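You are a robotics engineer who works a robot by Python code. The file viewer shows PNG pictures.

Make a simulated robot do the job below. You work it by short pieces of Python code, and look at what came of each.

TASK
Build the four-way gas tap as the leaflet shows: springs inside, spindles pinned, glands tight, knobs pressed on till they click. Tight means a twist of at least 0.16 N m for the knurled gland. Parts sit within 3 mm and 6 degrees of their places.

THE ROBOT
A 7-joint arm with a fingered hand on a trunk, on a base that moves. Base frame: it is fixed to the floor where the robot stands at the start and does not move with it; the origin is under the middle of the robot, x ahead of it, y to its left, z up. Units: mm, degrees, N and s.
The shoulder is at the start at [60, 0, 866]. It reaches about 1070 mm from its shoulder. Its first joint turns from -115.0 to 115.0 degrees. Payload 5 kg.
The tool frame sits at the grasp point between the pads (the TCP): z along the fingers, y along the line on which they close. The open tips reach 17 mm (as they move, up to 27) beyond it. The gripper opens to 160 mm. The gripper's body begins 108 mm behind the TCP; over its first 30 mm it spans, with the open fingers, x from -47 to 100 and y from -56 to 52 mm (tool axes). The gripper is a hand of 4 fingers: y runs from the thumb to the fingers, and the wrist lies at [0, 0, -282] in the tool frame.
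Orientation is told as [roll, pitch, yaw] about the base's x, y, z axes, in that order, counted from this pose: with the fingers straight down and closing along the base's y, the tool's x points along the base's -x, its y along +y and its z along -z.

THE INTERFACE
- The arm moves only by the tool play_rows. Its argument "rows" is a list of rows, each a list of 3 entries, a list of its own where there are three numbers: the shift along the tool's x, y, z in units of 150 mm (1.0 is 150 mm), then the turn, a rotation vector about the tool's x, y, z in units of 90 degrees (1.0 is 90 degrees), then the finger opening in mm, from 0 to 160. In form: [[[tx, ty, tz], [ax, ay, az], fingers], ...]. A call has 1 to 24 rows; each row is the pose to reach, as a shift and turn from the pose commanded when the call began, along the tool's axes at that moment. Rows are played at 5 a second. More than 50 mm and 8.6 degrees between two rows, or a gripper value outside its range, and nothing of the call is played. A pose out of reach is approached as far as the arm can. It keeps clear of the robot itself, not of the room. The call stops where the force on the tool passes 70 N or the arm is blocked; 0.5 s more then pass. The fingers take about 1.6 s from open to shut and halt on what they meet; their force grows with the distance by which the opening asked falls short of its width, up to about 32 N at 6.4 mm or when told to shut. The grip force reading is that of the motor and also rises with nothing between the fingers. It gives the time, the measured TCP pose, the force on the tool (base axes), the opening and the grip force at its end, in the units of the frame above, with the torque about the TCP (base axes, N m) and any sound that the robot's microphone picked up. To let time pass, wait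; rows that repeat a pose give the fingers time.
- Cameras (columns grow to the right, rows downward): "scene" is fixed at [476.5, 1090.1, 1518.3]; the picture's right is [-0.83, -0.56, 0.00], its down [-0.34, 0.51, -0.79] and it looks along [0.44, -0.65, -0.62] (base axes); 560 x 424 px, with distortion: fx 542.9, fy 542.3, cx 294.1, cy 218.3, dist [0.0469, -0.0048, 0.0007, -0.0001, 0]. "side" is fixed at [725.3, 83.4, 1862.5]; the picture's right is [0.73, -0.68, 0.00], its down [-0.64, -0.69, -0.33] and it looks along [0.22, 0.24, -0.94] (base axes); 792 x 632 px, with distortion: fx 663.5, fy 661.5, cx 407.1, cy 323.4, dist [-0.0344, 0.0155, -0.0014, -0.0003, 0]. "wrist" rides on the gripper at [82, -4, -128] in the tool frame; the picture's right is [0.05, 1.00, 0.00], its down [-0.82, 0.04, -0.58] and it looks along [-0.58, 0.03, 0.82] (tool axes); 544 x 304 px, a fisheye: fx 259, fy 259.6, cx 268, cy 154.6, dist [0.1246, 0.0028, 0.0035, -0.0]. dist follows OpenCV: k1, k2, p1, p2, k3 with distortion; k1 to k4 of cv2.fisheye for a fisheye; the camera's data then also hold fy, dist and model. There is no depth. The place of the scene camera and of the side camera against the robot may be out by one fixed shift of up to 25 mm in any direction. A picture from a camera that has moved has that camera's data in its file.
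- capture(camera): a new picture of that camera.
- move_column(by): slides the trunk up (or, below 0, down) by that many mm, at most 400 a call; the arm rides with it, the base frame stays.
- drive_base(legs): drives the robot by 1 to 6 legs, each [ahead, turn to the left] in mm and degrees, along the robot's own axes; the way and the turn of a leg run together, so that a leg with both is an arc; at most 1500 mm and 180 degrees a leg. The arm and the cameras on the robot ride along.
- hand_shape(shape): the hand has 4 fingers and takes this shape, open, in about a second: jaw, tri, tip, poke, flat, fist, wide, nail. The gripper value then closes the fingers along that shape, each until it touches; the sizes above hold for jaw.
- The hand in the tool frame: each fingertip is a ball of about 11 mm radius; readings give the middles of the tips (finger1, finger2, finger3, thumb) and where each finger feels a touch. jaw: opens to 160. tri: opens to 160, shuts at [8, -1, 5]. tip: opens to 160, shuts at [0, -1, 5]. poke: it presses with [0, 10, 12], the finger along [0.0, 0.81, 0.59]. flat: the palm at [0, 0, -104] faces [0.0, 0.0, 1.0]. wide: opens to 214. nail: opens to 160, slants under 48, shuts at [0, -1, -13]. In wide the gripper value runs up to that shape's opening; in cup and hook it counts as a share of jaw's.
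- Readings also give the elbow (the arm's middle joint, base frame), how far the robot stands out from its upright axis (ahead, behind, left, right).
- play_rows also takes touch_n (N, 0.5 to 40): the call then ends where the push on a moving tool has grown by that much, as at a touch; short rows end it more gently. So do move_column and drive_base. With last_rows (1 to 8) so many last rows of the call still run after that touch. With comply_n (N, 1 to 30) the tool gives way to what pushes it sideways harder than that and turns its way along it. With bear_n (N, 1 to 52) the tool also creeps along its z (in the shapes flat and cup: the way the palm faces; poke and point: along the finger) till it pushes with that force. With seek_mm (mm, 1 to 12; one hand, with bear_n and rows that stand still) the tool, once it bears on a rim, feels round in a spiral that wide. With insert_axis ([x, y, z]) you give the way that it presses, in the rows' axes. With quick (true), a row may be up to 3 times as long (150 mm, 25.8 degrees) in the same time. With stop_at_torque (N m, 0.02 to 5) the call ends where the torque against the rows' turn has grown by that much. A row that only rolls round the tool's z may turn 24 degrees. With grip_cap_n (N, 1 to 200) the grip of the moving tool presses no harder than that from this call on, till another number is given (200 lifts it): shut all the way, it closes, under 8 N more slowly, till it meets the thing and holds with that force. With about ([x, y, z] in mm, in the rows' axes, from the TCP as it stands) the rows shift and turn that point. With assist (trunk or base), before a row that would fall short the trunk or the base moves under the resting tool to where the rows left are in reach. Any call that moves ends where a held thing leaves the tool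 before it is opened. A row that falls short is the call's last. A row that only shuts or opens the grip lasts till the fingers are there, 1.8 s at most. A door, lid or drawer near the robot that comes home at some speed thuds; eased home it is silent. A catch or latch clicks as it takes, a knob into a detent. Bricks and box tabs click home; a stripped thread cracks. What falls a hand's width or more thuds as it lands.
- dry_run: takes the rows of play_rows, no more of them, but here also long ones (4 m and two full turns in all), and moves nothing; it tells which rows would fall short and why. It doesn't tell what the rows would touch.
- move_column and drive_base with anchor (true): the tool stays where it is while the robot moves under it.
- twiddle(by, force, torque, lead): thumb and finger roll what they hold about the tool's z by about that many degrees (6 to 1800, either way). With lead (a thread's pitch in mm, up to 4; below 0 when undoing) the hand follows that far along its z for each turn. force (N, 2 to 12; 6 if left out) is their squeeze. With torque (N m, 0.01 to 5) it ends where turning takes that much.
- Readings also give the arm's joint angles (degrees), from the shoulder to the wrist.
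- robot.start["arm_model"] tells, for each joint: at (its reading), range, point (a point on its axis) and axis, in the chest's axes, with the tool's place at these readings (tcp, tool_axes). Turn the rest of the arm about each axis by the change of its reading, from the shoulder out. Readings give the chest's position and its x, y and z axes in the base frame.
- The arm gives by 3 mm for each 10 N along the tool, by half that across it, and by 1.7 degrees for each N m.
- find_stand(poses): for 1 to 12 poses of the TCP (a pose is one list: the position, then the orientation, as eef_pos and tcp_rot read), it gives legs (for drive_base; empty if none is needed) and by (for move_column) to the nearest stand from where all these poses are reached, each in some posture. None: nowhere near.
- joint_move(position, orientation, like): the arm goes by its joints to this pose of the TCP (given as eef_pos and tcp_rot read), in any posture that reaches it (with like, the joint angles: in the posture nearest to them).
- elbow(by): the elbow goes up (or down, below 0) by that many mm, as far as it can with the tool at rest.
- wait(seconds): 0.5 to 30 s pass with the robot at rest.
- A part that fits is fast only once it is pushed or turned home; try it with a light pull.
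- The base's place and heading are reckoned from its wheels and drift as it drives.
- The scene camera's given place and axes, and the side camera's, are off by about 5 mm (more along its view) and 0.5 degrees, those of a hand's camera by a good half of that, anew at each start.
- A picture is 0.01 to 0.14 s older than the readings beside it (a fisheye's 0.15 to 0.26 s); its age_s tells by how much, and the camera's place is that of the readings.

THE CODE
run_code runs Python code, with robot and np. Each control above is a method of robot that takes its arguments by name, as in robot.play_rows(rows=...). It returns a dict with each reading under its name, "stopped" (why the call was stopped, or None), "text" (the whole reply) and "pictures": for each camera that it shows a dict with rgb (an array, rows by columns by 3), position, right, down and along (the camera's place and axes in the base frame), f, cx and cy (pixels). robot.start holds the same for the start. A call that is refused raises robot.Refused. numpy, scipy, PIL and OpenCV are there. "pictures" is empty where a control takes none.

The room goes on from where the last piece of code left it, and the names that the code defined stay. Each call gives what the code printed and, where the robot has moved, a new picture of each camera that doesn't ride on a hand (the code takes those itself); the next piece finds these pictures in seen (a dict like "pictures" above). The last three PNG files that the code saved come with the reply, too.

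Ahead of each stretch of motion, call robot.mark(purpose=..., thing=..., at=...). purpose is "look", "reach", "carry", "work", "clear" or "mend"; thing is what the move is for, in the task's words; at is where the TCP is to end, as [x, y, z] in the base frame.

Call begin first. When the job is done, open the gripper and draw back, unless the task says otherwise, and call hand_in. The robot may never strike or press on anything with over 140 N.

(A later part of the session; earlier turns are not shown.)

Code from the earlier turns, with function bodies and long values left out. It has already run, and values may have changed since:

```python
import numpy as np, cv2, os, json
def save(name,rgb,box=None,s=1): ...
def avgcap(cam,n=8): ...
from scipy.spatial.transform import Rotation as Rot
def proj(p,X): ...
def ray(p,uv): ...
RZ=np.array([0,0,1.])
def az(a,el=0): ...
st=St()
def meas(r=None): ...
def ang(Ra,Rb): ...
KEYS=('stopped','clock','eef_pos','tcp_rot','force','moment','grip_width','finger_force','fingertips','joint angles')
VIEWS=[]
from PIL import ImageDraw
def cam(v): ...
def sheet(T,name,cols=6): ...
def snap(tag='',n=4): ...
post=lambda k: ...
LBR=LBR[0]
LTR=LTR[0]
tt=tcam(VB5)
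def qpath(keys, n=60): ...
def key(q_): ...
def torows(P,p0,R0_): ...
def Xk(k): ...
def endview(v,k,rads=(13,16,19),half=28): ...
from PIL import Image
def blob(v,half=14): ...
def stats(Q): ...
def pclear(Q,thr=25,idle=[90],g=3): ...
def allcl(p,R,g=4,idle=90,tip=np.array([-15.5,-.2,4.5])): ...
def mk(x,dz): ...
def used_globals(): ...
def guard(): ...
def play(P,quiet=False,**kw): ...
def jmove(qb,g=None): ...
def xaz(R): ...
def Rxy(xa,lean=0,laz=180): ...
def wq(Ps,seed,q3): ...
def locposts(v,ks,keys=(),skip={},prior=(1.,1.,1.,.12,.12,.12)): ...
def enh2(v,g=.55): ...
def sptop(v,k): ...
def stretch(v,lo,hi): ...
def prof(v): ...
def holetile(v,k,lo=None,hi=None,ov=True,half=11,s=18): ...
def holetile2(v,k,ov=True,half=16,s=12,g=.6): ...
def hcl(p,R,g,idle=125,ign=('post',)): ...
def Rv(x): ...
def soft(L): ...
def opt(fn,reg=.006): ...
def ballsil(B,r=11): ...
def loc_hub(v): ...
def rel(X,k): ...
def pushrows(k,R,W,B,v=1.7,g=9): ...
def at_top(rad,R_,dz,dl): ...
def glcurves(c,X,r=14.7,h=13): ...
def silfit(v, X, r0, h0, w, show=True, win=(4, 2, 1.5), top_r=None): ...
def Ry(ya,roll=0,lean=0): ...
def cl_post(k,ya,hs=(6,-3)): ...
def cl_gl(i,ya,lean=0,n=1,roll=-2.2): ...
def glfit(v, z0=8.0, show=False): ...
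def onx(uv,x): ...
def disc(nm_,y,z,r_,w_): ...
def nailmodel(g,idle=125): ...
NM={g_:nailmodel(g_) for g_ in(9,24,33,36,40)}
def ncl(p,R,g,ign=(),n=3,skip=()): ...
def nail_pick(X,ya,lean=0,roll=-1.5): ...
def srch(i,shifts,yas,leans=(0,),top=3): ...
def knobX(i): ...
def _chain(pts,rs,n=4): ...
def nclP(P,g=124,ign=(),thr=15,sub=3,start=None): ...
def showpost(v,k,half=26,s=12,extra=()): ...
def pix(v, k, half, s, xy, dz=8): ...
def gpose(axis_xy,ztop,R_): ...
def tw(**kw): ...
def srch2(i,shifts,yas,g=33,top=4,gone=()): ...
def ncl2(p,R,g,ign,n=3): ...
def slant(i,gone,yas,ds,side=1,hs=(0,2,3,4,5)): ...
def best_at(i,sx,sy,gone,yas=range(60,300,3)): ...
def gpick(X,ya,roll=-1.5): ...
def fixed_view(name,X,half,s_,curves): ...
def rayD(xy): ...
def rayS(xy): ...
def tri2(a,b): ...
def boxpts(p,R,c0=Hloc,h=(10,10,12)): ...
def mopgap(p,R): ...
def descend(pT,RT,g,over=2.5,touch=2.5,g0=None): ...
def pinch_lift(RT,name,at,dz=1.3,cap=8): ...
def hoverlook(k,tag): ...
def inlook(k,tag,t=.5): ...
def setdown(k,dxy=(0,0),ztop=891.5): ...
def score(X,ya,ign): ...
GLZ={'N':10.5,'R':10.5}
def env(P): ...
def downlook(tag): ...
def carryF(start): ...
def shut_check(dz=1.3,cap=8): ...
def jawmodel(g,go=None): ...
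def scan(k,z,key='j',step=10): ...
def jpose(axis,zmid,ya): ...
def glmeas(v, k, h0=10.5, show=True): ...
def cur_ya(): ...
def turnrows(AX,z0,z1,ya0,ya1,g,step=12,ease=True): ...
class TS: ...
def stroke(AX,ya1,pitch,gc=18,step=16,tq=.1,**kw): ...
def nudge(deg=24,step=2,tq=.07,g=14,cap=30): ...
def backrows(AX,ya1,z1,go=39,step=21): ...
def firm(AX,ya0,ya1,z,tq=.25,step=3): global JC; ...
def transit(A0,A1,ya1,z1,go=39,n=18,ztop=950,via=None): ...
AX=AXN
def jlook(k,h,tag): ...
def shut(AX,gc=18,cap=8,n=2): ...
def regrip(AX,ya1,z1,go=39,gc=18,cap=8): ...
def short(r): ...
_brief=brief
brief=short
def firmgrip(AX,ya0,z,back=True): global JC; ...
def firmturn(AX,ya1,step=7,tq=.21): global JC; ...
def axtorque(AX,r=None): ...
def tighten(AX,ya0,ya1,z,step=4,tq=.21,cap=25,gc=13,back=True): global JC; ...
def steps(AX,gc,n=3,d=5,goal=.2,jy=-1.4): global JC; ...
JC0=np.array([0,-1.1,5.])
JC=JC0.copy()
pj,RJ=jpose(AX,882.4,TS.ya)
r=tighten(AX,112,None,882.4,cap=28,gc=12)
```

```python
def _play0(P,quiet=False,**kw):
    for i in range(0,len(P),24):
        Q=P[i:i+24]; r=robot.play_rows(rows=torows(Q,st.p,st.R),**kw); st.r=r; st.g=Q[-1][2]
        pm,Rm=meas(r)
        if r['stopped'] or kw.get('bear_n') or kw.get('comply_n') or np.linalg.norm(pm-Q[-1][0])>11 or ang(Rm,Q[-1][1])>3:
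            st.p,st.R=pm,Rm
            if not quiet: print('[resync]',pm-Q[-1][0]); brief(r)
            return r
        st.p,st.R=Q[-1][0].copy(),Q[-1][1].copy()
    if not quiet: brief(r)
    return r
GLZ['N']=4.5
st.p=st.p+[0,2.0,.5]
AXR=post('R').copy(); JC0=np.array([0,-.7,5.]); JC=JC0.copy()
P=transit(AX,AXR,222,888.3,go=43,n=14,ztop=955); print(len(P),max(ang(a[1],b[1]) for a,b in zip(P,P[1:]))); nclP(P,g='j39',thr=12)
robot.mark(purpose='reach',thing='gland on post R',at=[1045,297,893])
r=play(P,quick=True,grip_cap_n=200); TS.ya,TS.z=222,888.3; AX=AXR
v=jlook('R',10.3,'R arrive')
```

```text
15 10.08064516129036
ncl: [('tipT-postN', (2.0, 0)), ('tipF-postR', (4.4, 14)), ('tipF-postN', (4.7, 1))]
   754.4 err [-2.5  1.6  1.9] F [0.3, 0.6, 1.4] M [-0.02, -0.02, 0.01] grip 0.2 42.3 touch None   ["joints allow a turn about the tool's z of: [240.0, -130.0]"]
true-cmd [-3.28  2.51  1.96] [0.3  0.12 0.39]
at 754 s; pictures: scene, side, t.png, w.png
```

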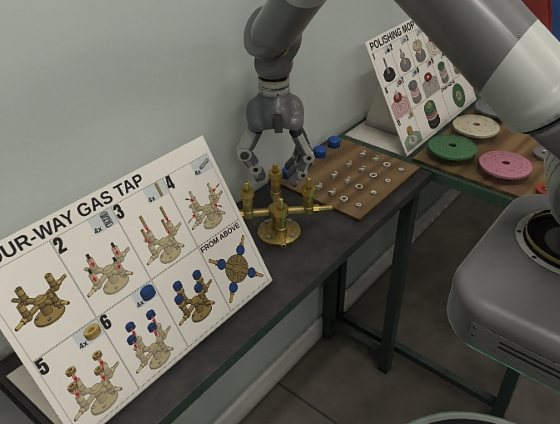

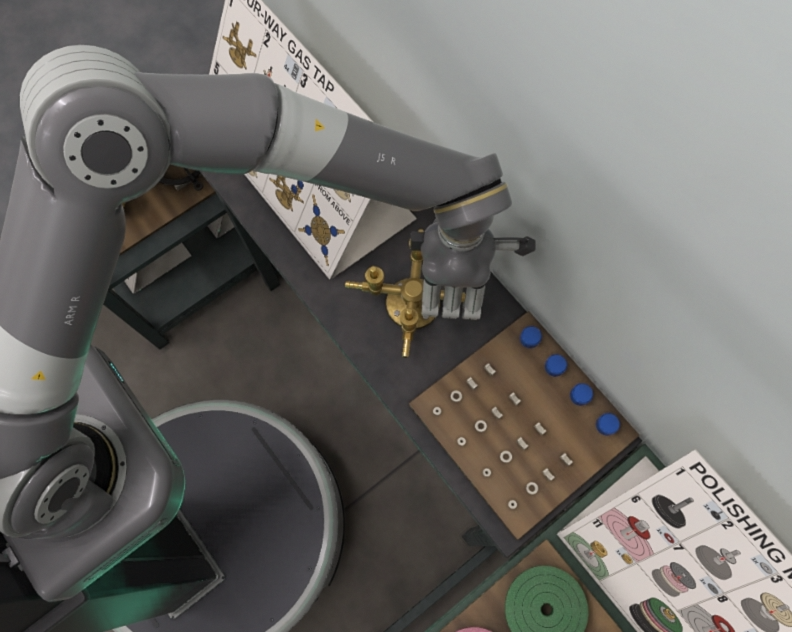

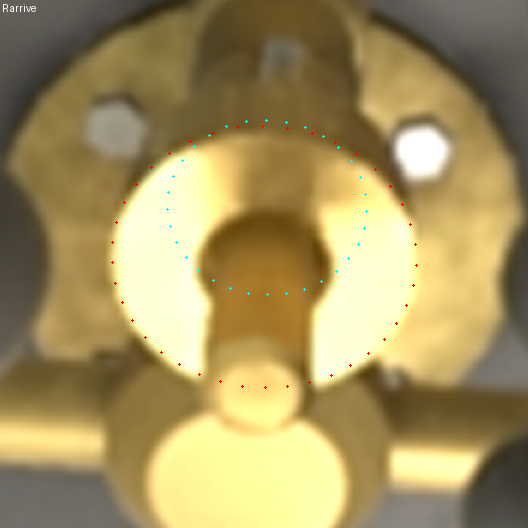

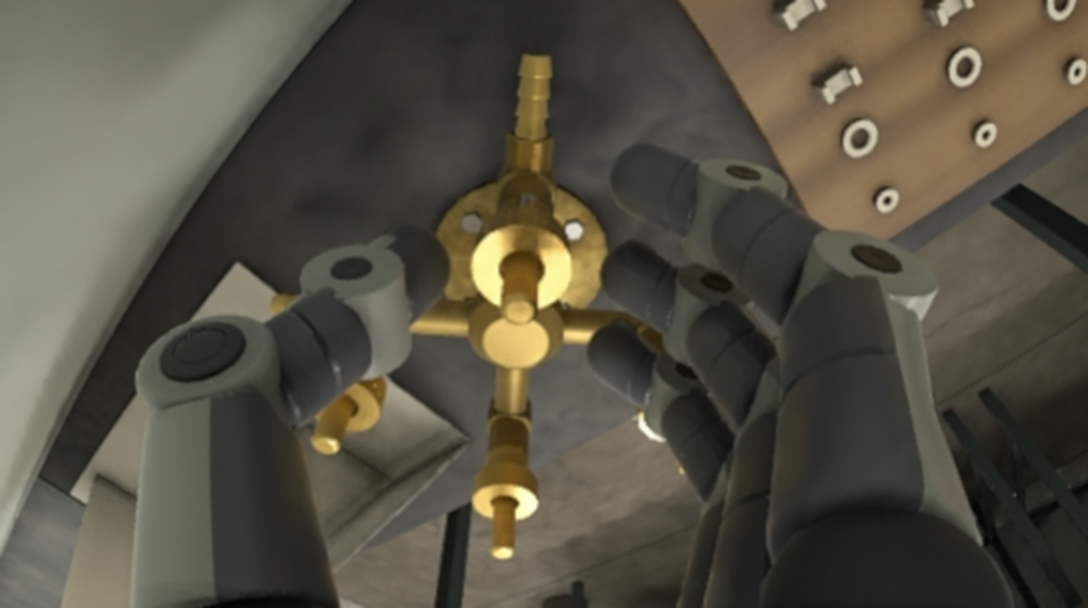

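```python
st.p=st.p+[-2.3,2.0,1.5]
robot.mark(purpose='work',thing='gland on post R',at=[1045,297,888])
pj,RJ=jpose(AX,TS.z,TS.ya); st.R=RJ
r=play([(pj,RJ,39),(pj,RJ,17),(pj,RJ,17)],grip_cap_n=10)
T=[]; TOT=0
for i in range(3):
    if i: r=regrip(AX,224,TS.z,cap=10,gc=17)
    y0=TS.ya; r=stroke(AX,-14,1.5,step=19,gc=17,tq=.14); TOT+=y0-TS.ya
    v=snap(f'R t{1+i}',6); T.append(glmeas(v,'R',10.4-TOT/240))
    if r['stopped']: break
sheet(T,'t.png',3); print(TS.ya,TS.z,TOT)
```

```text
755.8 err [ 0.8  1.1 -0.3] F [2.5, 1.8, 0.0] M [-0.04, 0.03, -0.04] grip 9.6 25.8 touch [None, [2.1, 15.6, 6.3], None, [-1.5, -13.0, 3.8]]   ["joints allow a turn about the tool's z of: [240.0, -130.0]"]
   759.1 err [-1.8  0.7 -1. ] F [-2.1, 2.9, 1.1] M [0.0, 0.0, 0.02] grip 10.2 23.9 touch [None, [0.3, 15.1, 5.8], None, [-0.1, -13.1, 3.7]]   ["joints allow a turn about the tool's z of: [0.0, -360.0]"]
   764.2 err [ 1.1  1.6 -1.1] F [2.9, 1.9, -0.9] M [-0.02, 0.01, -0.01] grip 9.5 23.1 touch [None, [0.8, 15.2, 7.8], None, [0.3, -13.5, 4.6]]   ["joints allow a turn about the tool's z of: [240.0, -130.0]"]
   767.5 err [-0.   0.9 -0.1] F [-1.0, 1.3, 1.0] M [0.04, -0.04, 0.0] grip 10.4 22.7 touch [None, [-0.2, 16.0, 6.6], None, [1.5, -13.7, 4.2]]   ["joints allow a turn about the tool's z of: [0.0, -360.0]"]
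   773.2 err [ 0.6  1.4 -0.7] F [2.3, 1.5, -0.2] M [-0.04, -0.01, 0.0] grip 9.8 24.7 touch [None, [-0.9, 15.0, 5.7], None, [0.9, -13.9, 4.2]]   ["joints allow a turn about the tool's z of: [240.0, -130.0]"]
   776.4 err [-1.5  0.2 -1.3] F [-2.1, 0.8, 0.3] M [0.01, -0.02, 0.02] grip 9.6 23.1 touch [None, [0.9, 15.3, 7.0], None, [-0.5, -14.2, 3.3]]   ["joints allow a turn about the tool's z of: [0.0, -360.0]"]
-14 885.3333333333333 712
at 776 s; pictures: scene, side, t.png
```

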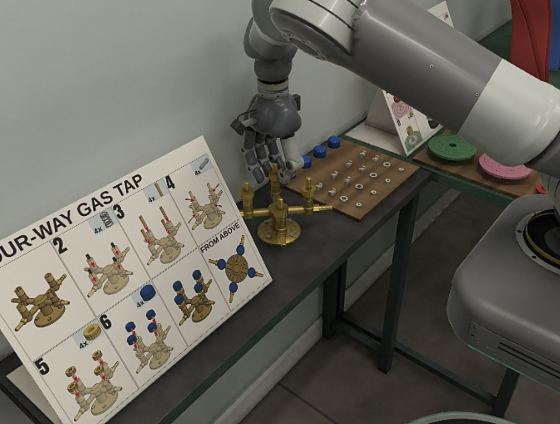

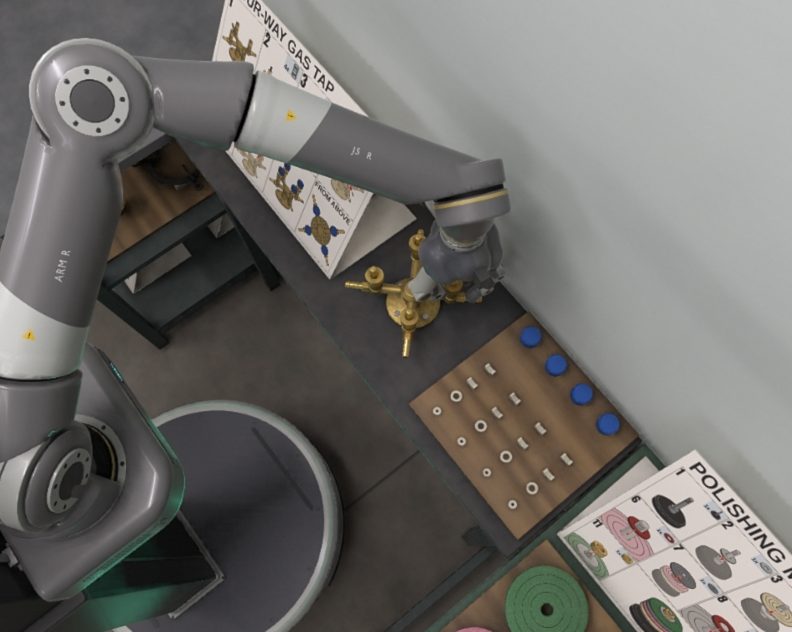

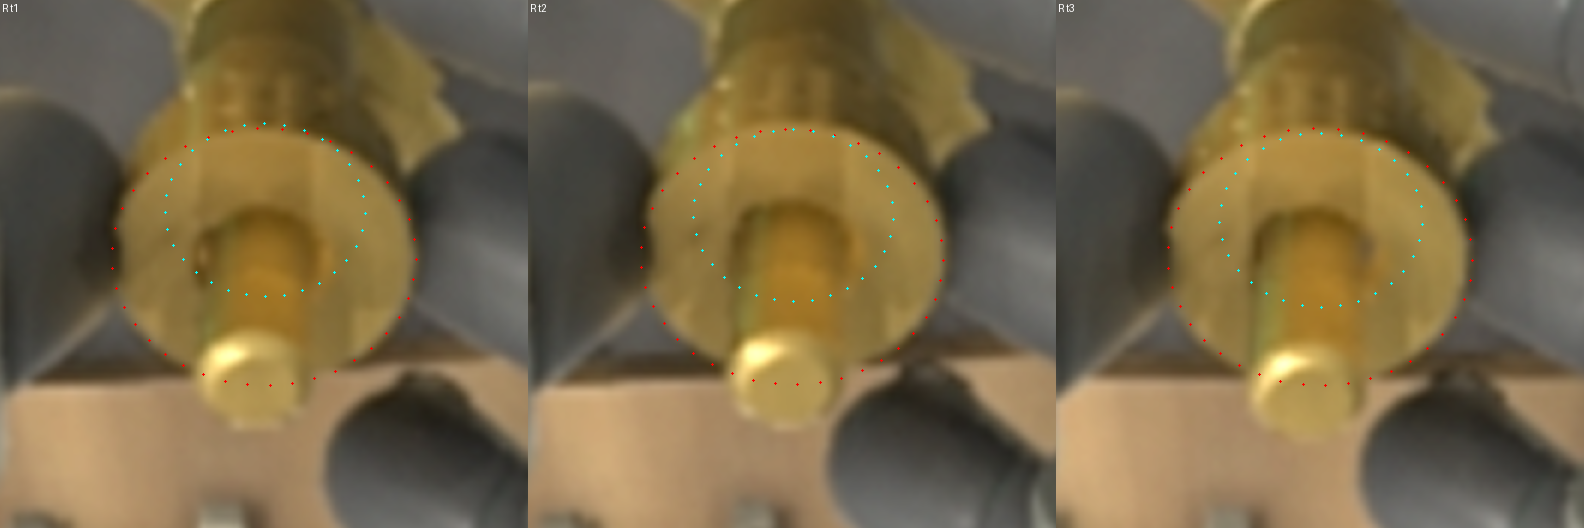

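```python
T=[]
for i in range(3):
    r=regrip(AX,224,TS.z,cap=10,gc=17)
    y0=TS.ya; r=stroke(AX,-12,1.5,step=19,gc=17,tq=.14); TOT+=y0-TS.ya
    v=snap(f'R t{4+i}',6); T.append(glmeas(v,'R',10.4-TOT/240))
    if r['stopped']: break
sheet(T,'t.png',3); print(TS.ya,TS.z,TOT)
```

```text
781.8 err [ 0.1  1.  -1.5] F [3.2, 1.9, 0.0] M [-0.03, 0.0, 0.0] grip 9.9 24.3 touch [None, [-0.2, 15.2, 6.2], None, [-0.4, -13.2, 4.2]]   ["joints allow a turn about the tool's z of: [240.0, -130.0]"]
   785.0 err [-0.9 -0.2  0.5] F [-3.8, 0.6, 0.3] M [-0.02, -0.01, 0.02] grip 10.0 22.6 touch [None, [0.4, 14.1, 7.0], None, [0.1, -14.3, 3.4]]   ["joints allow a turn about the tool's z of: [10.0, -360.0]"]
   790.1 err [ 1.4  0.4 -0.6] F [2.5, 2.4, -0.3] M [0.02, 0.01, 0.0] grip 10.8 24.8 touch [None, [-0.9, 14.5, 6.0], None, [0.9, -13.6, 4.4]]   ["joints allow a turn about the tool's z of: [240.0, -130.0]"]
   793.4 err [-0.5  1.5 -1.1] F [-1.6, 0.9, 0.6] M [0.0, -0.02, 0.01] grip 10.2 24.0 touch [None, [-0.1, 14.9, 7.0], None, [0.4, -13.8, 4.1]]   ["joints allow a turn about the tool's z of: [10.0, -360.0]"]
   798.7 err [ 1.1  1.8 -1.3] F [2.2, 2.6, -0.2] M [-0.01, 0.0, 0.0] grip 9.9 24.0 touch [None, [1.1, 14.8, 6.7], None, [-1.1, -14.0, 4.4]]   ["joints allow a turn about the tool's z of: [240.0, -130.0]"]
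   801.9 err [-0.2  1.5 -0.5] F [-2.6, 0.4, 0.7] M [0.01, 0.01, 0.05] grip 9.8 22.4 touch [None, [-0.4, 14.5, 7.6], None, [0.5, -14.7, 3.9]]   ["joints allow a turn about the tool's z of: [10.0, -360.0]"]
-12 882.3833333333332 1420
at 802 s; pictures: scene, side, t.png
```

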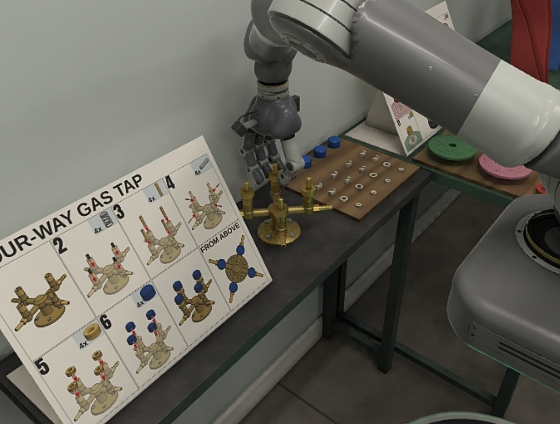

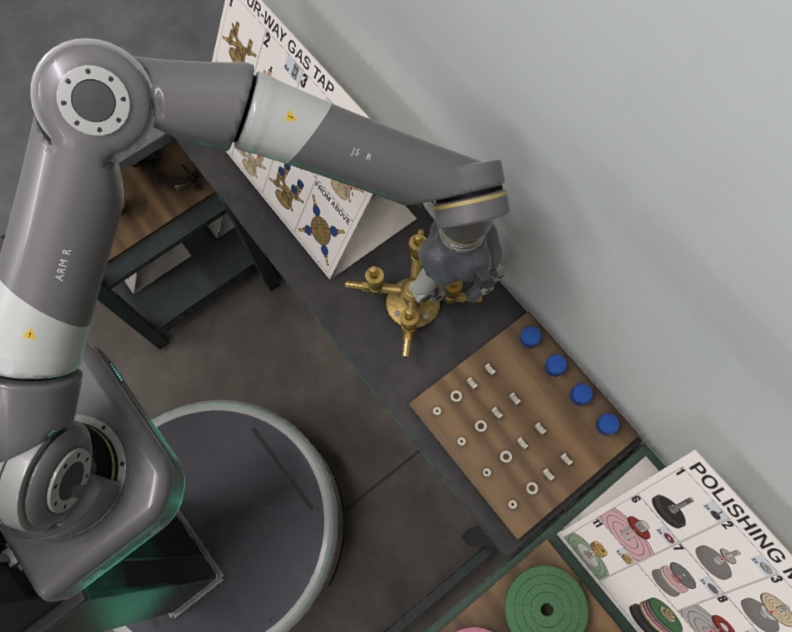

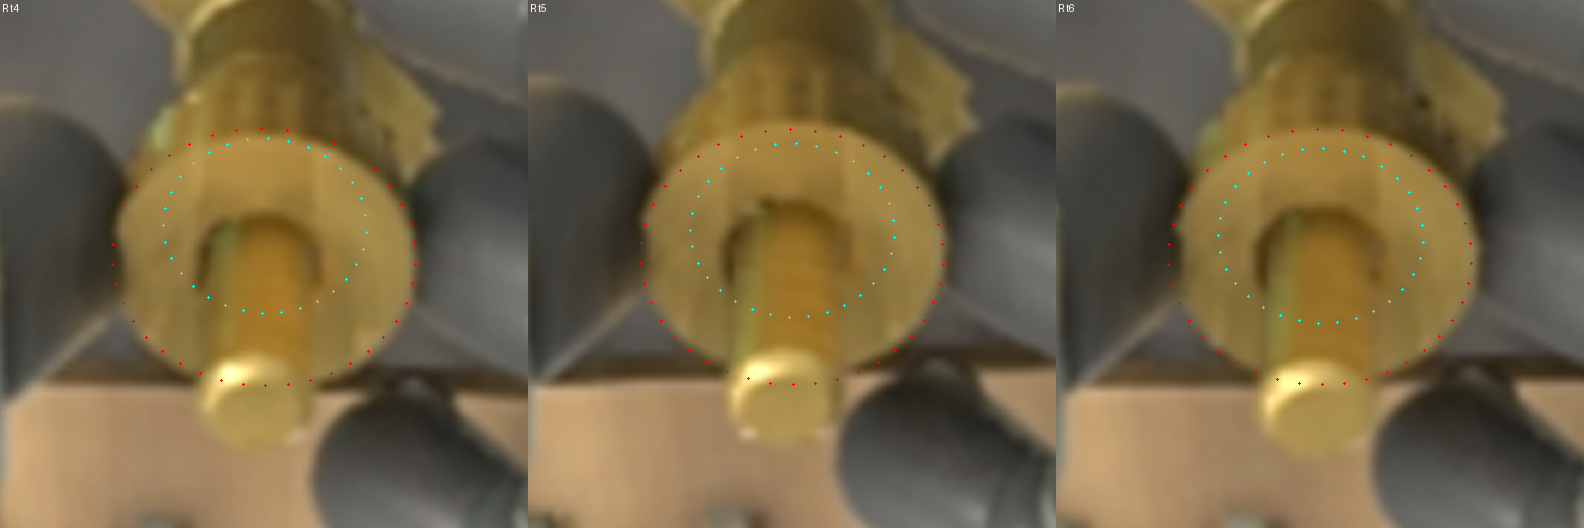

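```python
st.p=st.p+[0,.6,-.5]
r=tighten(AX,215,80,882.4,step=6,tq=.20,cap=26,gc=13); _brief(r)
```

```text
807.2 err [ 1.7  2.7 -0.2] F [7.3, 3.9, -0.7] M [-0.05, 0.05, 0.0] grip 26.4 22.9 touch [None, [0.1, 17.5, 6.2], None, [-1.2, -12.2, 2.7]]   ["joints allow a turn about the tool's z of: [230.0, -130.0]"]
before (np.float64(-0.012), array([1.3, 2.3]))
[resync] [ 2.34 -1.44  1.06]
   811.7 err [0. 0. 0.] F [2.8, -1.1, -0.7] M [0.02, 0.07, 0.15] grip 26.0 20.7 touch [None, [-1.6, 17.6, 6.0], None, [1.7, -11.0, 2.3]] stopped in row 13: the torque grew by the amount asked; the commanded pose is now the measured one  ["joints allow a turn about the tool's z of: [170.0, -200.0]"]
stopped at ya 150.7
after (np.float64(0.149), array([0.6, 2.5]))
clock: 811.7 | eef_pos: [1047.8, 296.5, 887.9] | tcp_rot: [0.0, -0.4, 60.7] | force: [2.8, -1.1, -0.7] | moment: [0.02, 0.07, 0.15] | grip_width: 20.7 | finger_force: 26.0 | fingertips: [[29.9, 11.1, 2.1], [-0.2, 26.3, 7.1], [-29.4, 10.2, 2.3], [0.1, -19.3, 2.7]] | touch: [-, [-1.6, 17.6, 6.0], -, [1.7, -11.0, 2.3]] | joint angles: [-28.8, 50.4, -50.2, 96.5, -116.0, -65.5, 4.1] | joints allow a turn about the tool's z of: [170.0, -200.0] | stopped in row 13: the torque grew by the amount asked; the commanded pose is now the measured one
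at 812 s; pictures: scene, side
```

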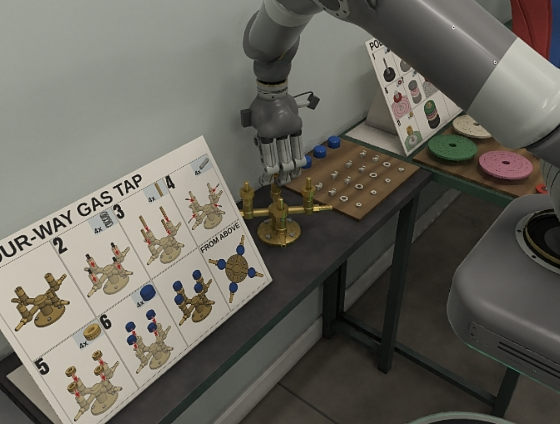

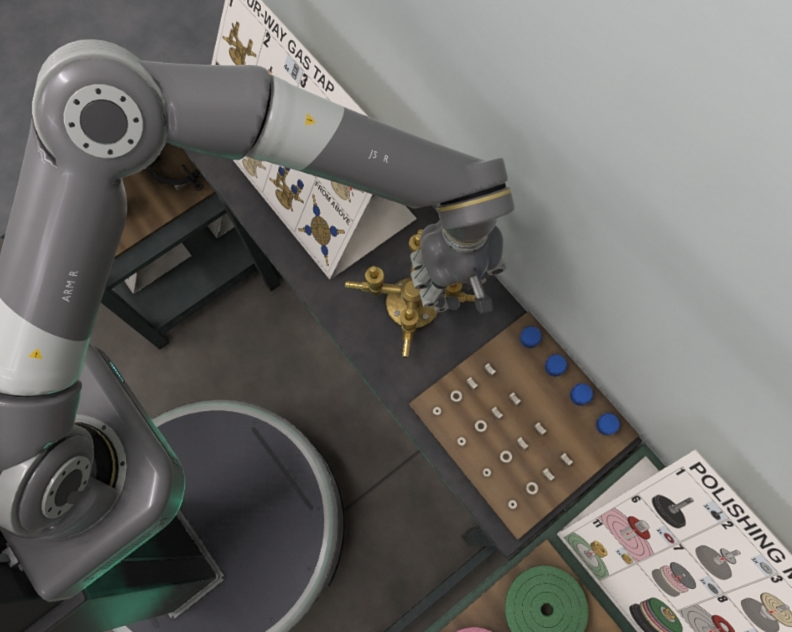

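```python
GLZ['R']=4.5
def ov(tag,curves,toolcurves=(),s=2):
    v=[x for x in VIEWS if x['tag']==tag][-1]; im=Image.fromarray(v['rgb']).resize((544*s,304*s),Image.LANCZOS); d=ImageDraw.Draw(im); c=cam(v)
    for C in curves:
        for x,y in (proj(c,C)+.5)*s: d.ellipse([x-1.5,y-1.5,x+1.5,y+1.5],fill=(255,0,0))
    for C,r in toolcurves:
        for X,rr in zip(C,r):
            u=(proj(tt,X)[0]+.5)*s; dist=np.linalg.norm(X-tt['position']); a=rr/dist*259*s*1.05; d.ellipse([u[0]-a,u[1]-a,u[0]+a,u[1]+a],outline=(0,255,255))
    return im
ed=np.array([LBR+(LTR-LBR)*t for t in np.linspace(0,1,30)])
nm,C,r_=jawmodel(43); m=np.isin(nm,['side','thumb','tipT'])&((C[:,0]>=0))
ov('jaw open',[ed]).save('a.png'); ov('R arrive',[ed],[(C[m][::2],r_[m][::2])]).save('b.png')
NM['j36']=jawmodel(36)
for z in (893,887): 
    o=[]
    for ya in range(15,231,5):
        R_=Ry(ya); c_=ncl(np.r_[post('F')[:2],z]-R_@np.array([0,-.7,0]),R_,'j36',ign=('postF',),n=1)[0]; o.append(f'{ya}:{c_[0]:.0f}'+(c_[1] if c_[0]<12 else ''))
    print(z,' '.join(o))
```

```text
893 15:17 20:20 25:18 30:16 35:14 40:13 45:13 50:13 55:11side-leaflet 60:10side-leaflet 65:9side-leaflet 70:8side-leaflet 75:7side-leaflet 80:6side-leaflet 85:7side-leaflet 90:10side-leaflet 95:13 100:14 105:14 110:14 115:14 120:11side-leaflet 125:9side-leaflet 130:7side-leaflet 135:6side-leaflet 140:7side-leaflet 145:9side-leaflet 150:12 155:14 160:16 165:14 170:13 175:12 180:12 185:13 190:15 195:14 200:12 205:11side-postL 210:12side-postL 215:13 220:15 225:13 230:10cam-wall
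887 15:14 20:20 25:19 30:16 35:15 40:13 45:13 50:13 55:13 60:11side-leaflet 65:10side-leaflet 70:9side-leaflet 75:8side-leaflet 80:7side-leaflet 85:8side-leaflet 90:10side-leaflet 95:13 100:16 105:15 110:15 115:15 120:13 125:10side-leaflet 130:9side-leaflet 135:8side-leaflet 140:8side-leaflet 145:9side-postL 150:10side-postL 155:12side-postL 160:15 165:14 170:13 175:12 180:12 185:12 190:14 195:12 200:10side-postL 205:9side-postL 210:10side-postL 215:10side-postL 220:12side-postL 225:10side-postR 230:10side-postR
at 812 s; pictures: a.png, b.png
```

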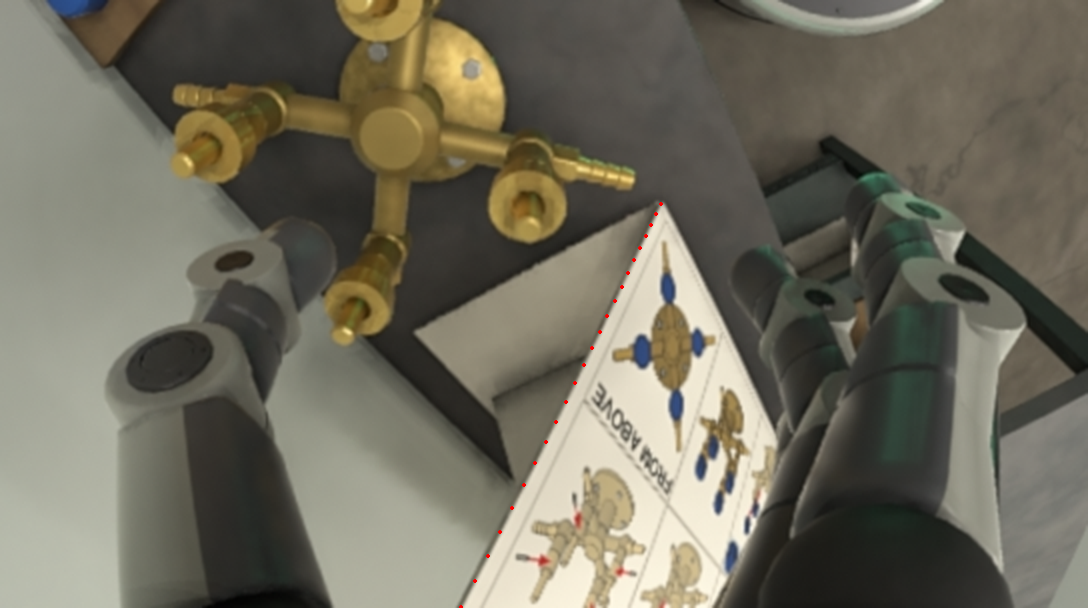

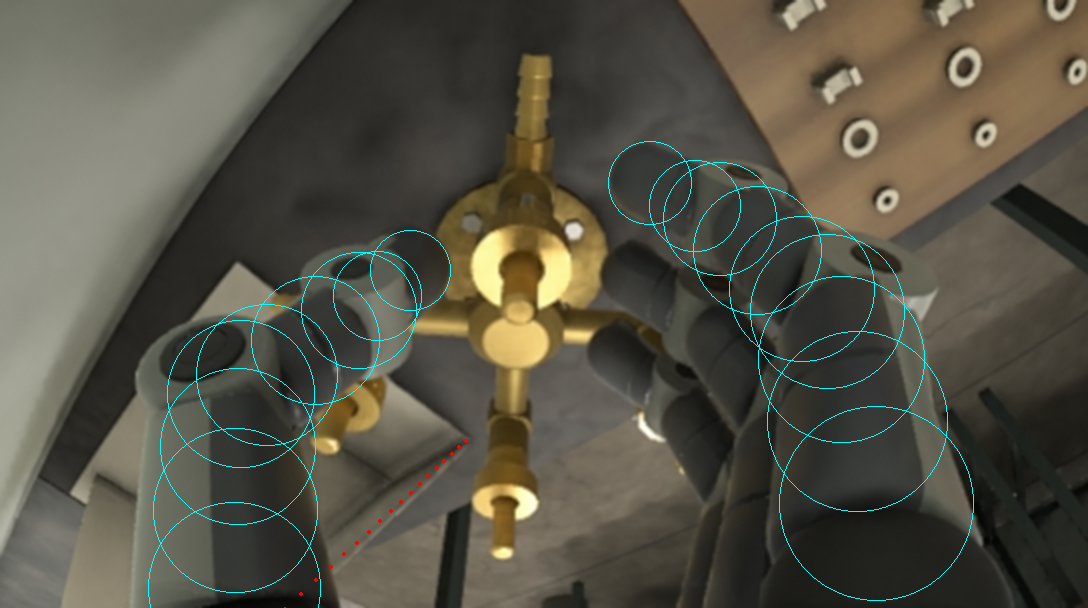

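```python
def onx(uv,x): 
    d=ray(tt,np.array(uv)/2-.5)[0]; return tt['position']+d*(x-tt['position'][0])/d[0]
for x in(40.5,42):
    print('PIP',x,onx((876,259),x),[np.round(onx(u,x)-onx((876,259),x),1) for u in((813,243),(935,280),(918,291),(850,230))])
print('DIP',onx((742,172),40.3),np.round(onx((786,188),40.3)-onx((742,172),40.3),1))
print('TIP',onx((203,353),13.5),np.round(onx((138,375),13.5)-onx((203,353),13.5),1))
def disc(c,r,hw,n=24):
    t=np.linspace(0,2*np.pi,n,endpoint=False); return np.concatenate([np.c_[np.full(n,c[0]+s*hw),c[1]+r*np.cos(t),c[2]+r*np.sin(t)] for s in(-1,0,1)])
cP=onx((876,259),41); rP=np.linalg.norm(onx((935,280),41)-cP)
cT=onx((203,353),13.5); rT=np.linalg.norm(onx((138,375),13.5)-cT)
nm,C,r_=NM['j39']
ex=np.concatenate([disc([sx,cP[1]-.4,cP[2]],rP,11) for sx in(-30,30)]+[disc([0,cT[1]+.4,cT[2]],rT,13.5)])
NM['jx']=(np.r_[nm,['disc']*len(ex)],np.r_[C,ex],np.r_[r_,np.zeros(len(ex))])
TILT=np.eye(3)
def Rj(ya): return TILT@Ry(ya)
for tl in(0,3):
    TILT=Rot.from_rotvec(np.cross(RZ,az(288))*np.radians(tl)).as_matrix()
    for z in (888.4,882.4):
        o=[]
        for ya in range(15,231,5):
            R_=Rj(ya); c_=ncl(np.r_[post('F')[:2],z]-R_@JC0,R_,'jx',ign=('postF',),n=1)[0]; o.append(f'{ya}:{c_[0]:.0f}'+(c_[1] if c_[0]<9 else ''))
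        print(tl,z,' '.join(o))
TILT=np.eye(3)
```

```text
PIP 40.5 [ 40.5   64.02 -48.74] [array([  0. , -11.5,   4.3]), array([ 0. ,  9.7, -6.1]), array([  0. ,   2.6, -10.4]), array([ 0. ,  0.8, 11.8])]
PIP 42 [ 42.    61.56 -51.64] [array([  0. , -11.1,   4.1]), array([ 0. ,  9.3, -5.9]), array([  0. ,   2.5, -10. ]), array([ 0. ,  0.8, 11.3])]
DIP [40.3  50.87 -8.22] [ 0.   8.3 -8.1]
TIP [ 13.5  -65.57 -52.35] [  0.  -11.   -7.9]
0 888.4 15:17 20:18 25:17 30:16 35:14 40:13 45:13 50:13 55:11 60:10 65:8side-leaflet 70:6disc-leaflet 75:2disc-leaflet 80:0disc-leaflet 85:4disc-leaflet 90:6disc-leaflet 95:8disc-leaflet 100:11 105:13 110:13 115:11 120:8disc-leaflet 125:7disc-leaflet 130:5disc-leaflet 135:1disc-leaflet 140:2disc-leaflet 145:6disc-leaflet 150:11 155:14 160:16 165:14 170:13 175:12 180:12 185:13 190:15 195:14 200:12 205:11 210:11 215:13 220:15 225:13 230:10
0 882.4 15:14 20:18 25:17 30:16 35:15 40:13 45:13 50:13 55:13 60:11 65:10 70:9side-leaflet 75:5disc-leaflet 80:2disc-leaflet 85:4disc-leaflet 90:6disc-leaflet 95:9 100:11 105:14 110:14 115:14 120:10 125:9 130:6disc-leaflet 135:4disc-leaflet 140:2disc-leaflet 145:6disc-leaflet 150:10 155:12 160:14 165:14 170:13 175:12 180:12 185:12 190:14 195:12 200:10 205:9side-postL 210:9 215:10 220:11 225:10 230:9
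3 888.4 15:17 20:16 25:16 30:17 35:18 40:19 45:18 50:17 55:15 60:13 65:11 70:7disc-leaflet 75:3disc-leaflet 80:3disc-leaflet 85:7disc-leaflet 90:9 95:11 100:14 105:15 110:16 115:12 120:10 125:8disc-leaflet 130:6disc-leaflet 135:2disc-leaflet 140:4disc-leaflet 145:9disc-leaflet 150:13 155:15 160:18 165:21 170:20 175:19 180:19 185:19 190:17 195:14 200:12 205:12 210:12 215:14 220:13 225:11 230:7cam-wall
3 882.4 15:14 20:16 25:16 30:17 35:18 40:19 45:19 50:19 55:17 60:15 65:13 70:9 75:5disc-leaflet 80:4disc-leaflet 85:6disc-leaflet 90:9 95:11 100:12 105:15 110:17 115:14 120:12 125:10 130:8disc-leaflet 135:4disc-leaflet 140:4disc-leaflet 145:8disc-leaflet 150:11 155:13 160:16 165:18 170:18 175:18 180:17 185:17 190:15 195:12 200:11 205:10 210:10 215:11 220:10 225:8side-postR 230:6disc-postR
at 812 s; pictures: none, as the robot has not moved
```

```python
print('PIP at tips 5',onx((795,240),41))
def jx(g):  # jaw model with joint discs; the side fingers follow the opening asked
    gm=max(g,29); nm,C,r_=jawmodel(gm); keep=nm!='side'
    n1,C1,r1=jawmodel(g); sd=n1=='side'
    yP=63.2-.56*(43-g)/2; 
    ex=np.concatenate([disc([sx,yP,-50],11.6,11) for sx in(-30,30)]+[disc([sx,50.9-.9*(43-g)/2,-8.2-.1*(43-g)],11,10.3) for sx in(-30,30)]+[disc([0,-65.6+.3*(43-gm),-52.3],13.6,13.5)])
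    return np.r_[nm[keep],n1[sd],['disc']*len(ex)],np.r_[C[keep],C1[sd],ex],np.r_[r_[keep],r1[sd],np.zeros(len(ex))]
NM['o']=jx(38); NM['c']=jx(15)
def swing(key,z,tl,taz,sh,saz,yas):
    T_=Rot.from_rotvec(np.cross(RZ,az(taz))*np.radians(tl)).as_matrix(); best={}
    for ya in yas:
        R_=T_@Ry(ya); p_=np.r_[post('F')[:2],z]+az(saz)*sh-R_@JC0
        for d,n_ in ncl(p_,R_,key,n=4):
            k=n_.split('-')[1]; best[k]=min(best.get(k,(99,0)),(d,ya))
    return {k:v for k,v in best.items() if v[0]<12}
print('closed',swing('c',888.4,0,0,0,0,range(20,226,3)),swing('c',882.4,0,0,0,0,range(20,226,3)))
for tl,taz,sh in((0,288,0),(6,288,0),(6,270,0),(6,310,0),(9,288,0),(6,288,2),(9,280,1.5)):
    print(tl,taz,sh,swing('o',884,tl,taz,sh,taz,range(60,157,3)))
```

```text
PIP at tips 5 [ 41.    48.35 -44.9 ]
closed {'postF': (-0.6, 20), 'leaflet': (6.1, 77)} {'postF': (-0.6, 20), 'leaflet': (7.2, 77), 'postL': (10.6, 215), 'postR': (10.7, 224)}
0 288 0 {'postF': (3.9, 60), 'leaflet': (1.4, 138), 'postL': (3.3, 141)}
6 288 0 {'postF': (3.8, 90), 'postR': (5.8, 84), 'leaflet': (5.9, 78), 'postL': (5.5, 141)}
6 270 0 {'postF': (3.8, 72), 'leaflet': (5.8, 135), 'postR': (5.2, 84), 'postL': (3.7, 141)}
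6 310 0 {'postF': (3.8, 114), 'postR': (7.7, 84), 'leaflet': (5.6, 78), 'postL': (7.2, 138)}
9 288 0 {'postF': (3.7, 81), 'postR': (2.0, 84), 'leaflet': (8.5, 135), 'postL': (6.5, 141)}
6 288 2 {'postF': (1.8, 105), 'postR': (4.5, 84), 'leaflet': (7.9, 78), 'postL': (6.2, 138)}
9 280 1.5 {'postF': (2.2, 87), 'postR': (0.3, 84), 'leaflet': (10.0, 75), 'postL': (5.8, 141)}
at 812 s; pictures: none, as the robot has not moved
```

```python
AXF=post('F').copy(); TS.ya=cur_ya()
def transit2(A0,A1,ya1,z1,go=43,n=14,ztop=955,early=.6):
    P=transit(A0,A1,ya1,z1,go,n,ztop); y0=TS.ya; out=[P[0]]; m=len(P)-1
    for i,(p,R,g) in enumerate(P[1:]):
        t=min(1,(i+1)/(m*early)); t=t*t*(3-2*t); R_=Ry(y0+(ya1-y0)*t); out.append((p+R@JC0-R_@JC0,R_,g))
    return out
P=transit2(AX,AXF,223,888.6); print(len(P),max(ang(a[1],b[1]) for a,b in zip(P,P[1:]))); nclP(P,g='jx',thr=12)
robot.mark(purpose='reach',thing='gland on post F',at=[1053,385,893])
r=play(P,quick=True,grip_cap_n=200); TS.ya,TS.z=223,888.6; AX=AXF
v=jlook('F',10.6,'F arrive')
```

```text
15 12.783851635892436
ncl: [('tipF-postR', (1.2, 0)), ('tipF-postF', (4.4, 14))]
   816.0 err [ 0.7 -1.   0.4] F [0.0, -0.6, 0.7] M [0.03, -0.06, 0.01] grip 0.1 42.7 touch None   ["joints allow a turn about the tool's z of: [230.0, -140.0]"]
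true-cmd [-0.12 -0.44  0.34] [-0.05 -0.07 -0.59]
at 816 s; pictures: scene, side, t.png, w.png
```

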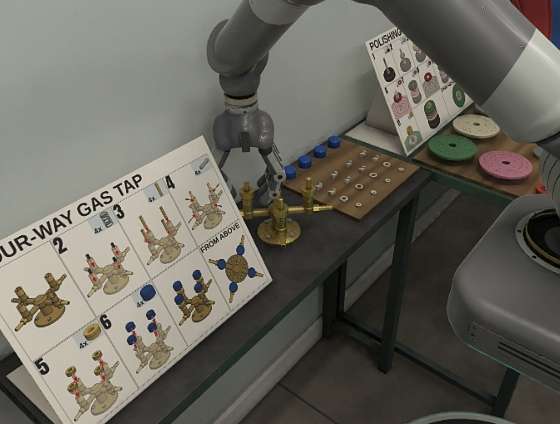

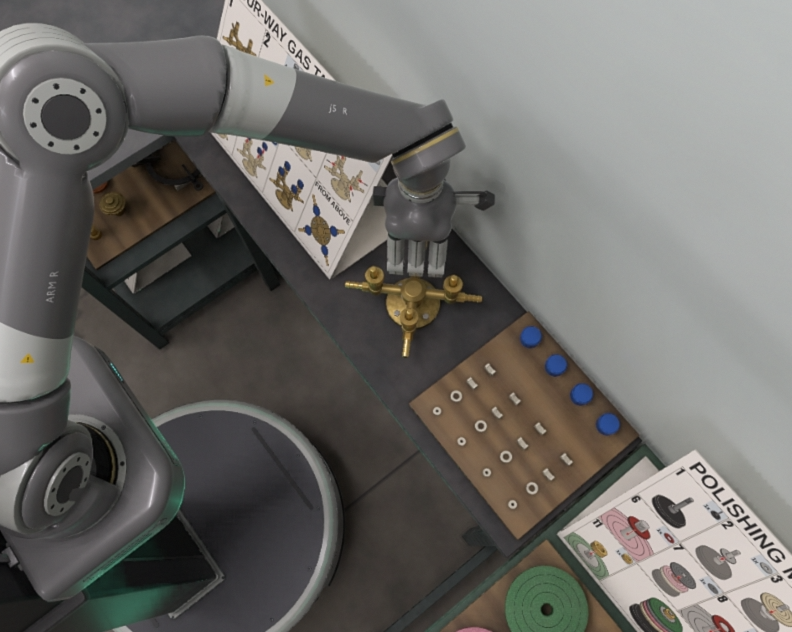

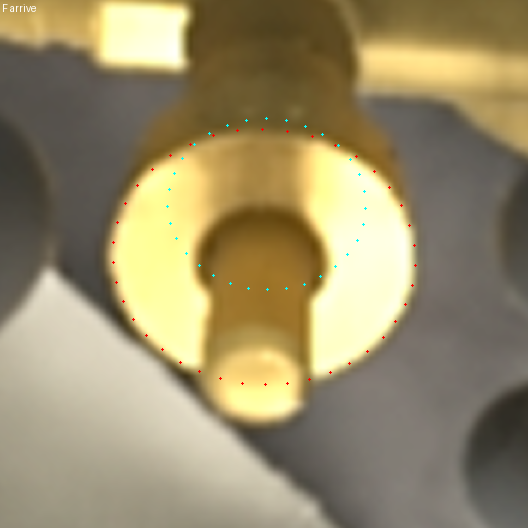

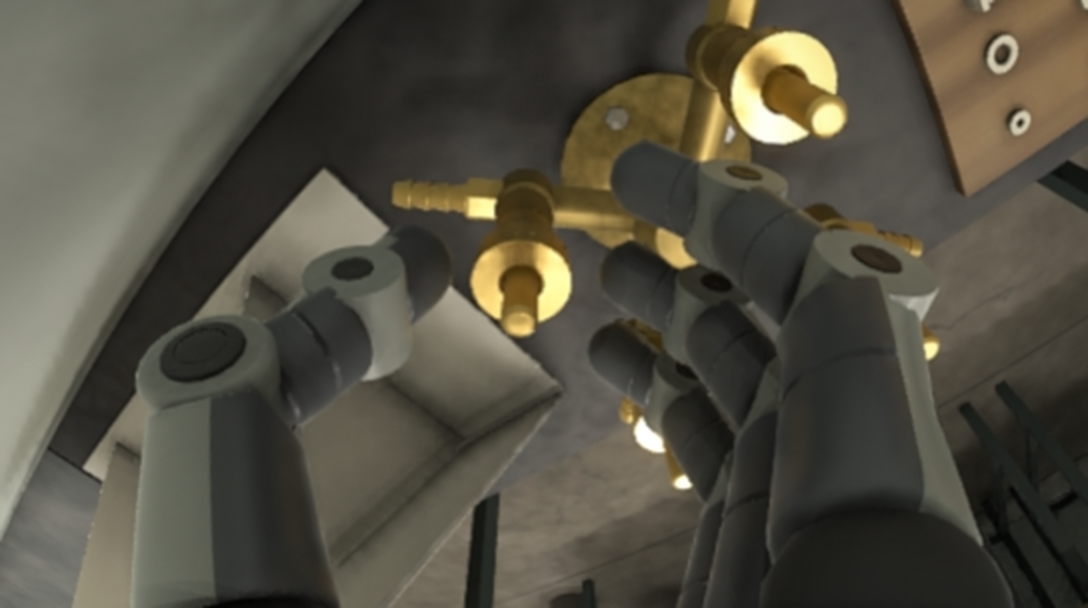

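```python
robot.mark(purpose='work',thing='gland on post F',at=[1053,385,888])
ref_side=avgcap('side',6); ref_scene=avgcap('scene',6)
def backF(ya1,z1,gc=14,cap=10,go=38):
    y0=TS.ya; P=[(st.p.copy(),st.R.copy(),go)]; n=int(np.ceil((ya1-y0)/20))+1; sp=np.ones(n); sp[0]=.4; sp[-1]=.4
    for y in y0+(ya1-y0)*np.cumsum(sp)/sp.sum():
        w=np.interp(y,[y0,62,155,min(205,ya1)],[0,1,1,0]); T_=Rot.from_rotvec(np.cross(RZ,az(303))*np.radians(5.5*w)).as_matrix(); R_=T_@Ry(y)
        P.append((np.r_[AX[:2],z1+(min(z1,884.5)-z1)*w]+az(303)*.8*w-R_@JC0,R_,go))
    P+=[(P[-1][0],P[-1][1],gc)]*2
    return P
pj,RJ=jpose(AX,TS.z,TS.ya)
r=play([(pj,RJ,14),(pj,RJ,14)],grip_cap_n=10)
if r['finger_force']<5: r=play([(pj,RJ,14)])
TOT=0; y0=TS.ya; r=stroke(AX,22,1.5,step=17,gc=14,tq=.14); TOT+=y0-TS.ya
v=snap('F t1',6); glmeas(v,'F',10.6-TOT/240).save('t.png'); save('w.png',v['rgb'],s=2)
P=backF(224,TS.z); nclP(P[:-2],g='o',thr=9); print(max(ang(a[1],b[1]) for a,b in zip(P,P[1:])))
```

```text
817.3 err [ 1.   0.6 -0.5] F [2.7, 2.7, 0.1] M [-0.03, -0.01, -0.01] grip 9.6 25.9 touch [None, [1.4, 15.1, 5.9], None, [-0.1, -13.8, 3.1]]   ["joints allow a turn about the tool's z of: [230.0, -140.0]"]
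   820.3 err [-1.2 -0.2  0.6] F [-3.5, -1.9, 1.3] M [-0.01, 0.04, 0.02] grip 9.9 23.6 touch [None, [-0.5, 15.1, 6.2], None, [0.1, -14.6, 4.2]]   ["joints allow a turn about the tool's z of: [30.0, -340.0]"]
ncl: [('tipF-postF', (3.1, 7)), ('disc-leaflet', (6.0, 4)), ('disc-postL', (6.1, 11)), ('disc-postR', (6.8, 12)), ('thumb-postR', (7.5, 4))]
18.878125897788195
at 820 s; pictures: scene, side, t.png, w.png
```

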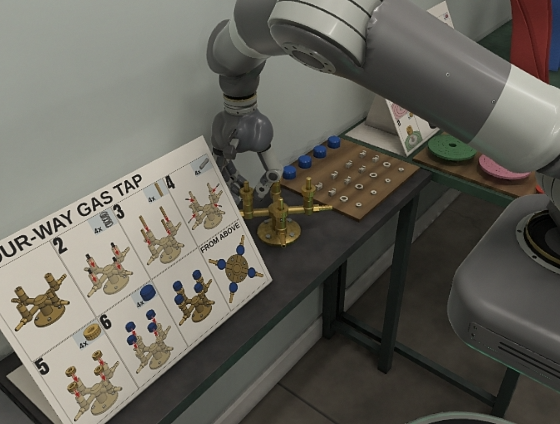

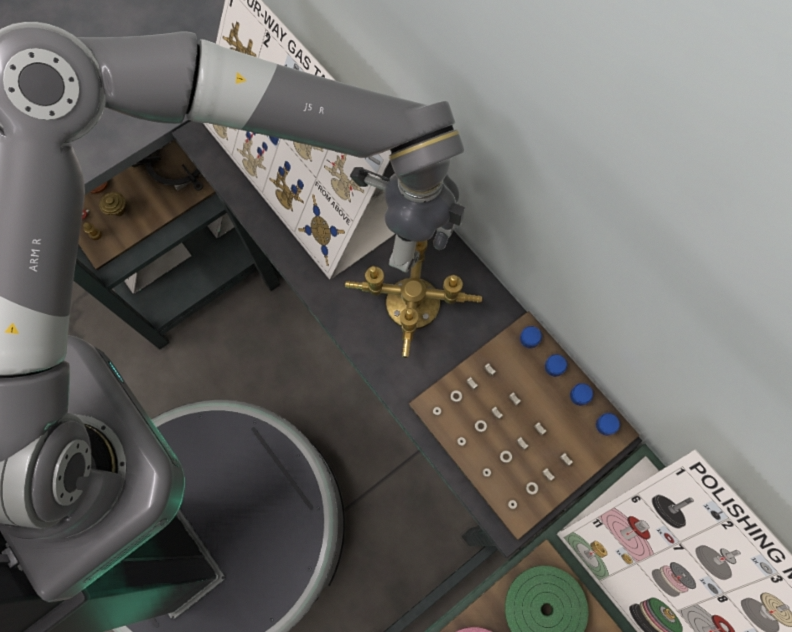

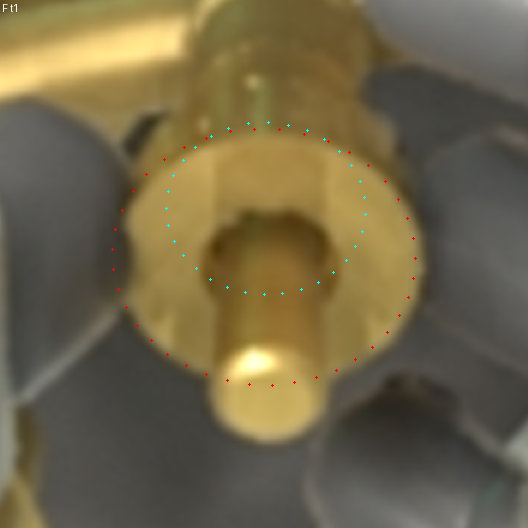

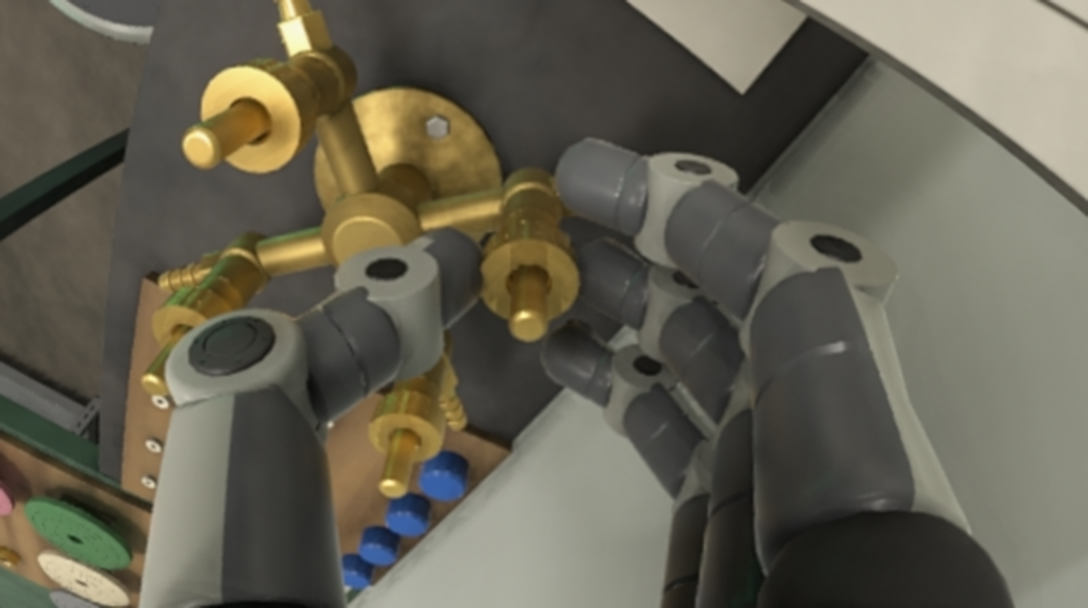

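```python
def moved(ref,name,boxes):
    im=avgcap(name,4); out=[]
    for x0,y0,x1,y1 in boxes:
        a=cv2.cvtColor(ref['rgb'][y0:y1,x0:x1],cv2.COLOR_RGB2GRAY).astype(np.float32); b=cv2.cvtColor(im['rgb'][y0:y1,x0:x1],cv2.COLOR_RGB2GRAY).astype(np.float32)
        out.append(np.round(cv2.phaseCorrelate(a,b,cv2.createHanningWindow(a.shape[::-1],cv2.CV_32F))[0],2))
    return out
def cycleF(tag):
    global TOT
    r=play(backF(224,TS.z),quick=True,grip_cap_n=10); TS.ya=224
    if r['finger_force']<5: r=play([(st.p.copy(),st.R.copy(),14)])
    r=stroke(AX,20,1.5,step=17,gc=14,tq=.14); TOT+=224-TS.ya
    v=snap(tag,6); return r,glmeas(v,'F',10.6-TOT/240)
r,t=cycleF('F t2'); t.save('t.png')
print(TOT,moved(ref_scene,'scene',[(150,140,215,240),(190,230,270,310),(20,250,120,380)]))
```

```text
825.4 err [ 1.9  0.6 -0.3] F [2.3, 1.7, 0.0] M [0.0, 0.01, -0.01] grip 10.5 25.8 touch [None, [0.0, 15.7, 6.2], None, [-0.6, -13.4, 3.1]]   ["joints allow a turn about the tool's z of: [230.0, -140.0]"]
   828.4 err [-1.1  0.5 -0.6] F [-3.2, -0.9, 0.2] M [-0.01, -0.02, 0.02] grip 10.2 23.2 touch [None, [0.2, 14.6, 6.8], None, [0.4, -13.9, 4.2]]   ["joints allow a turn about the tool's z of: [30.0, -340.0]"]
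405 [array([-0.01,  0.  ]), array([-0.  , -0.01]), array([-0. ,  0.5])]
at 828 s; pictures: scene, side, t.png
```

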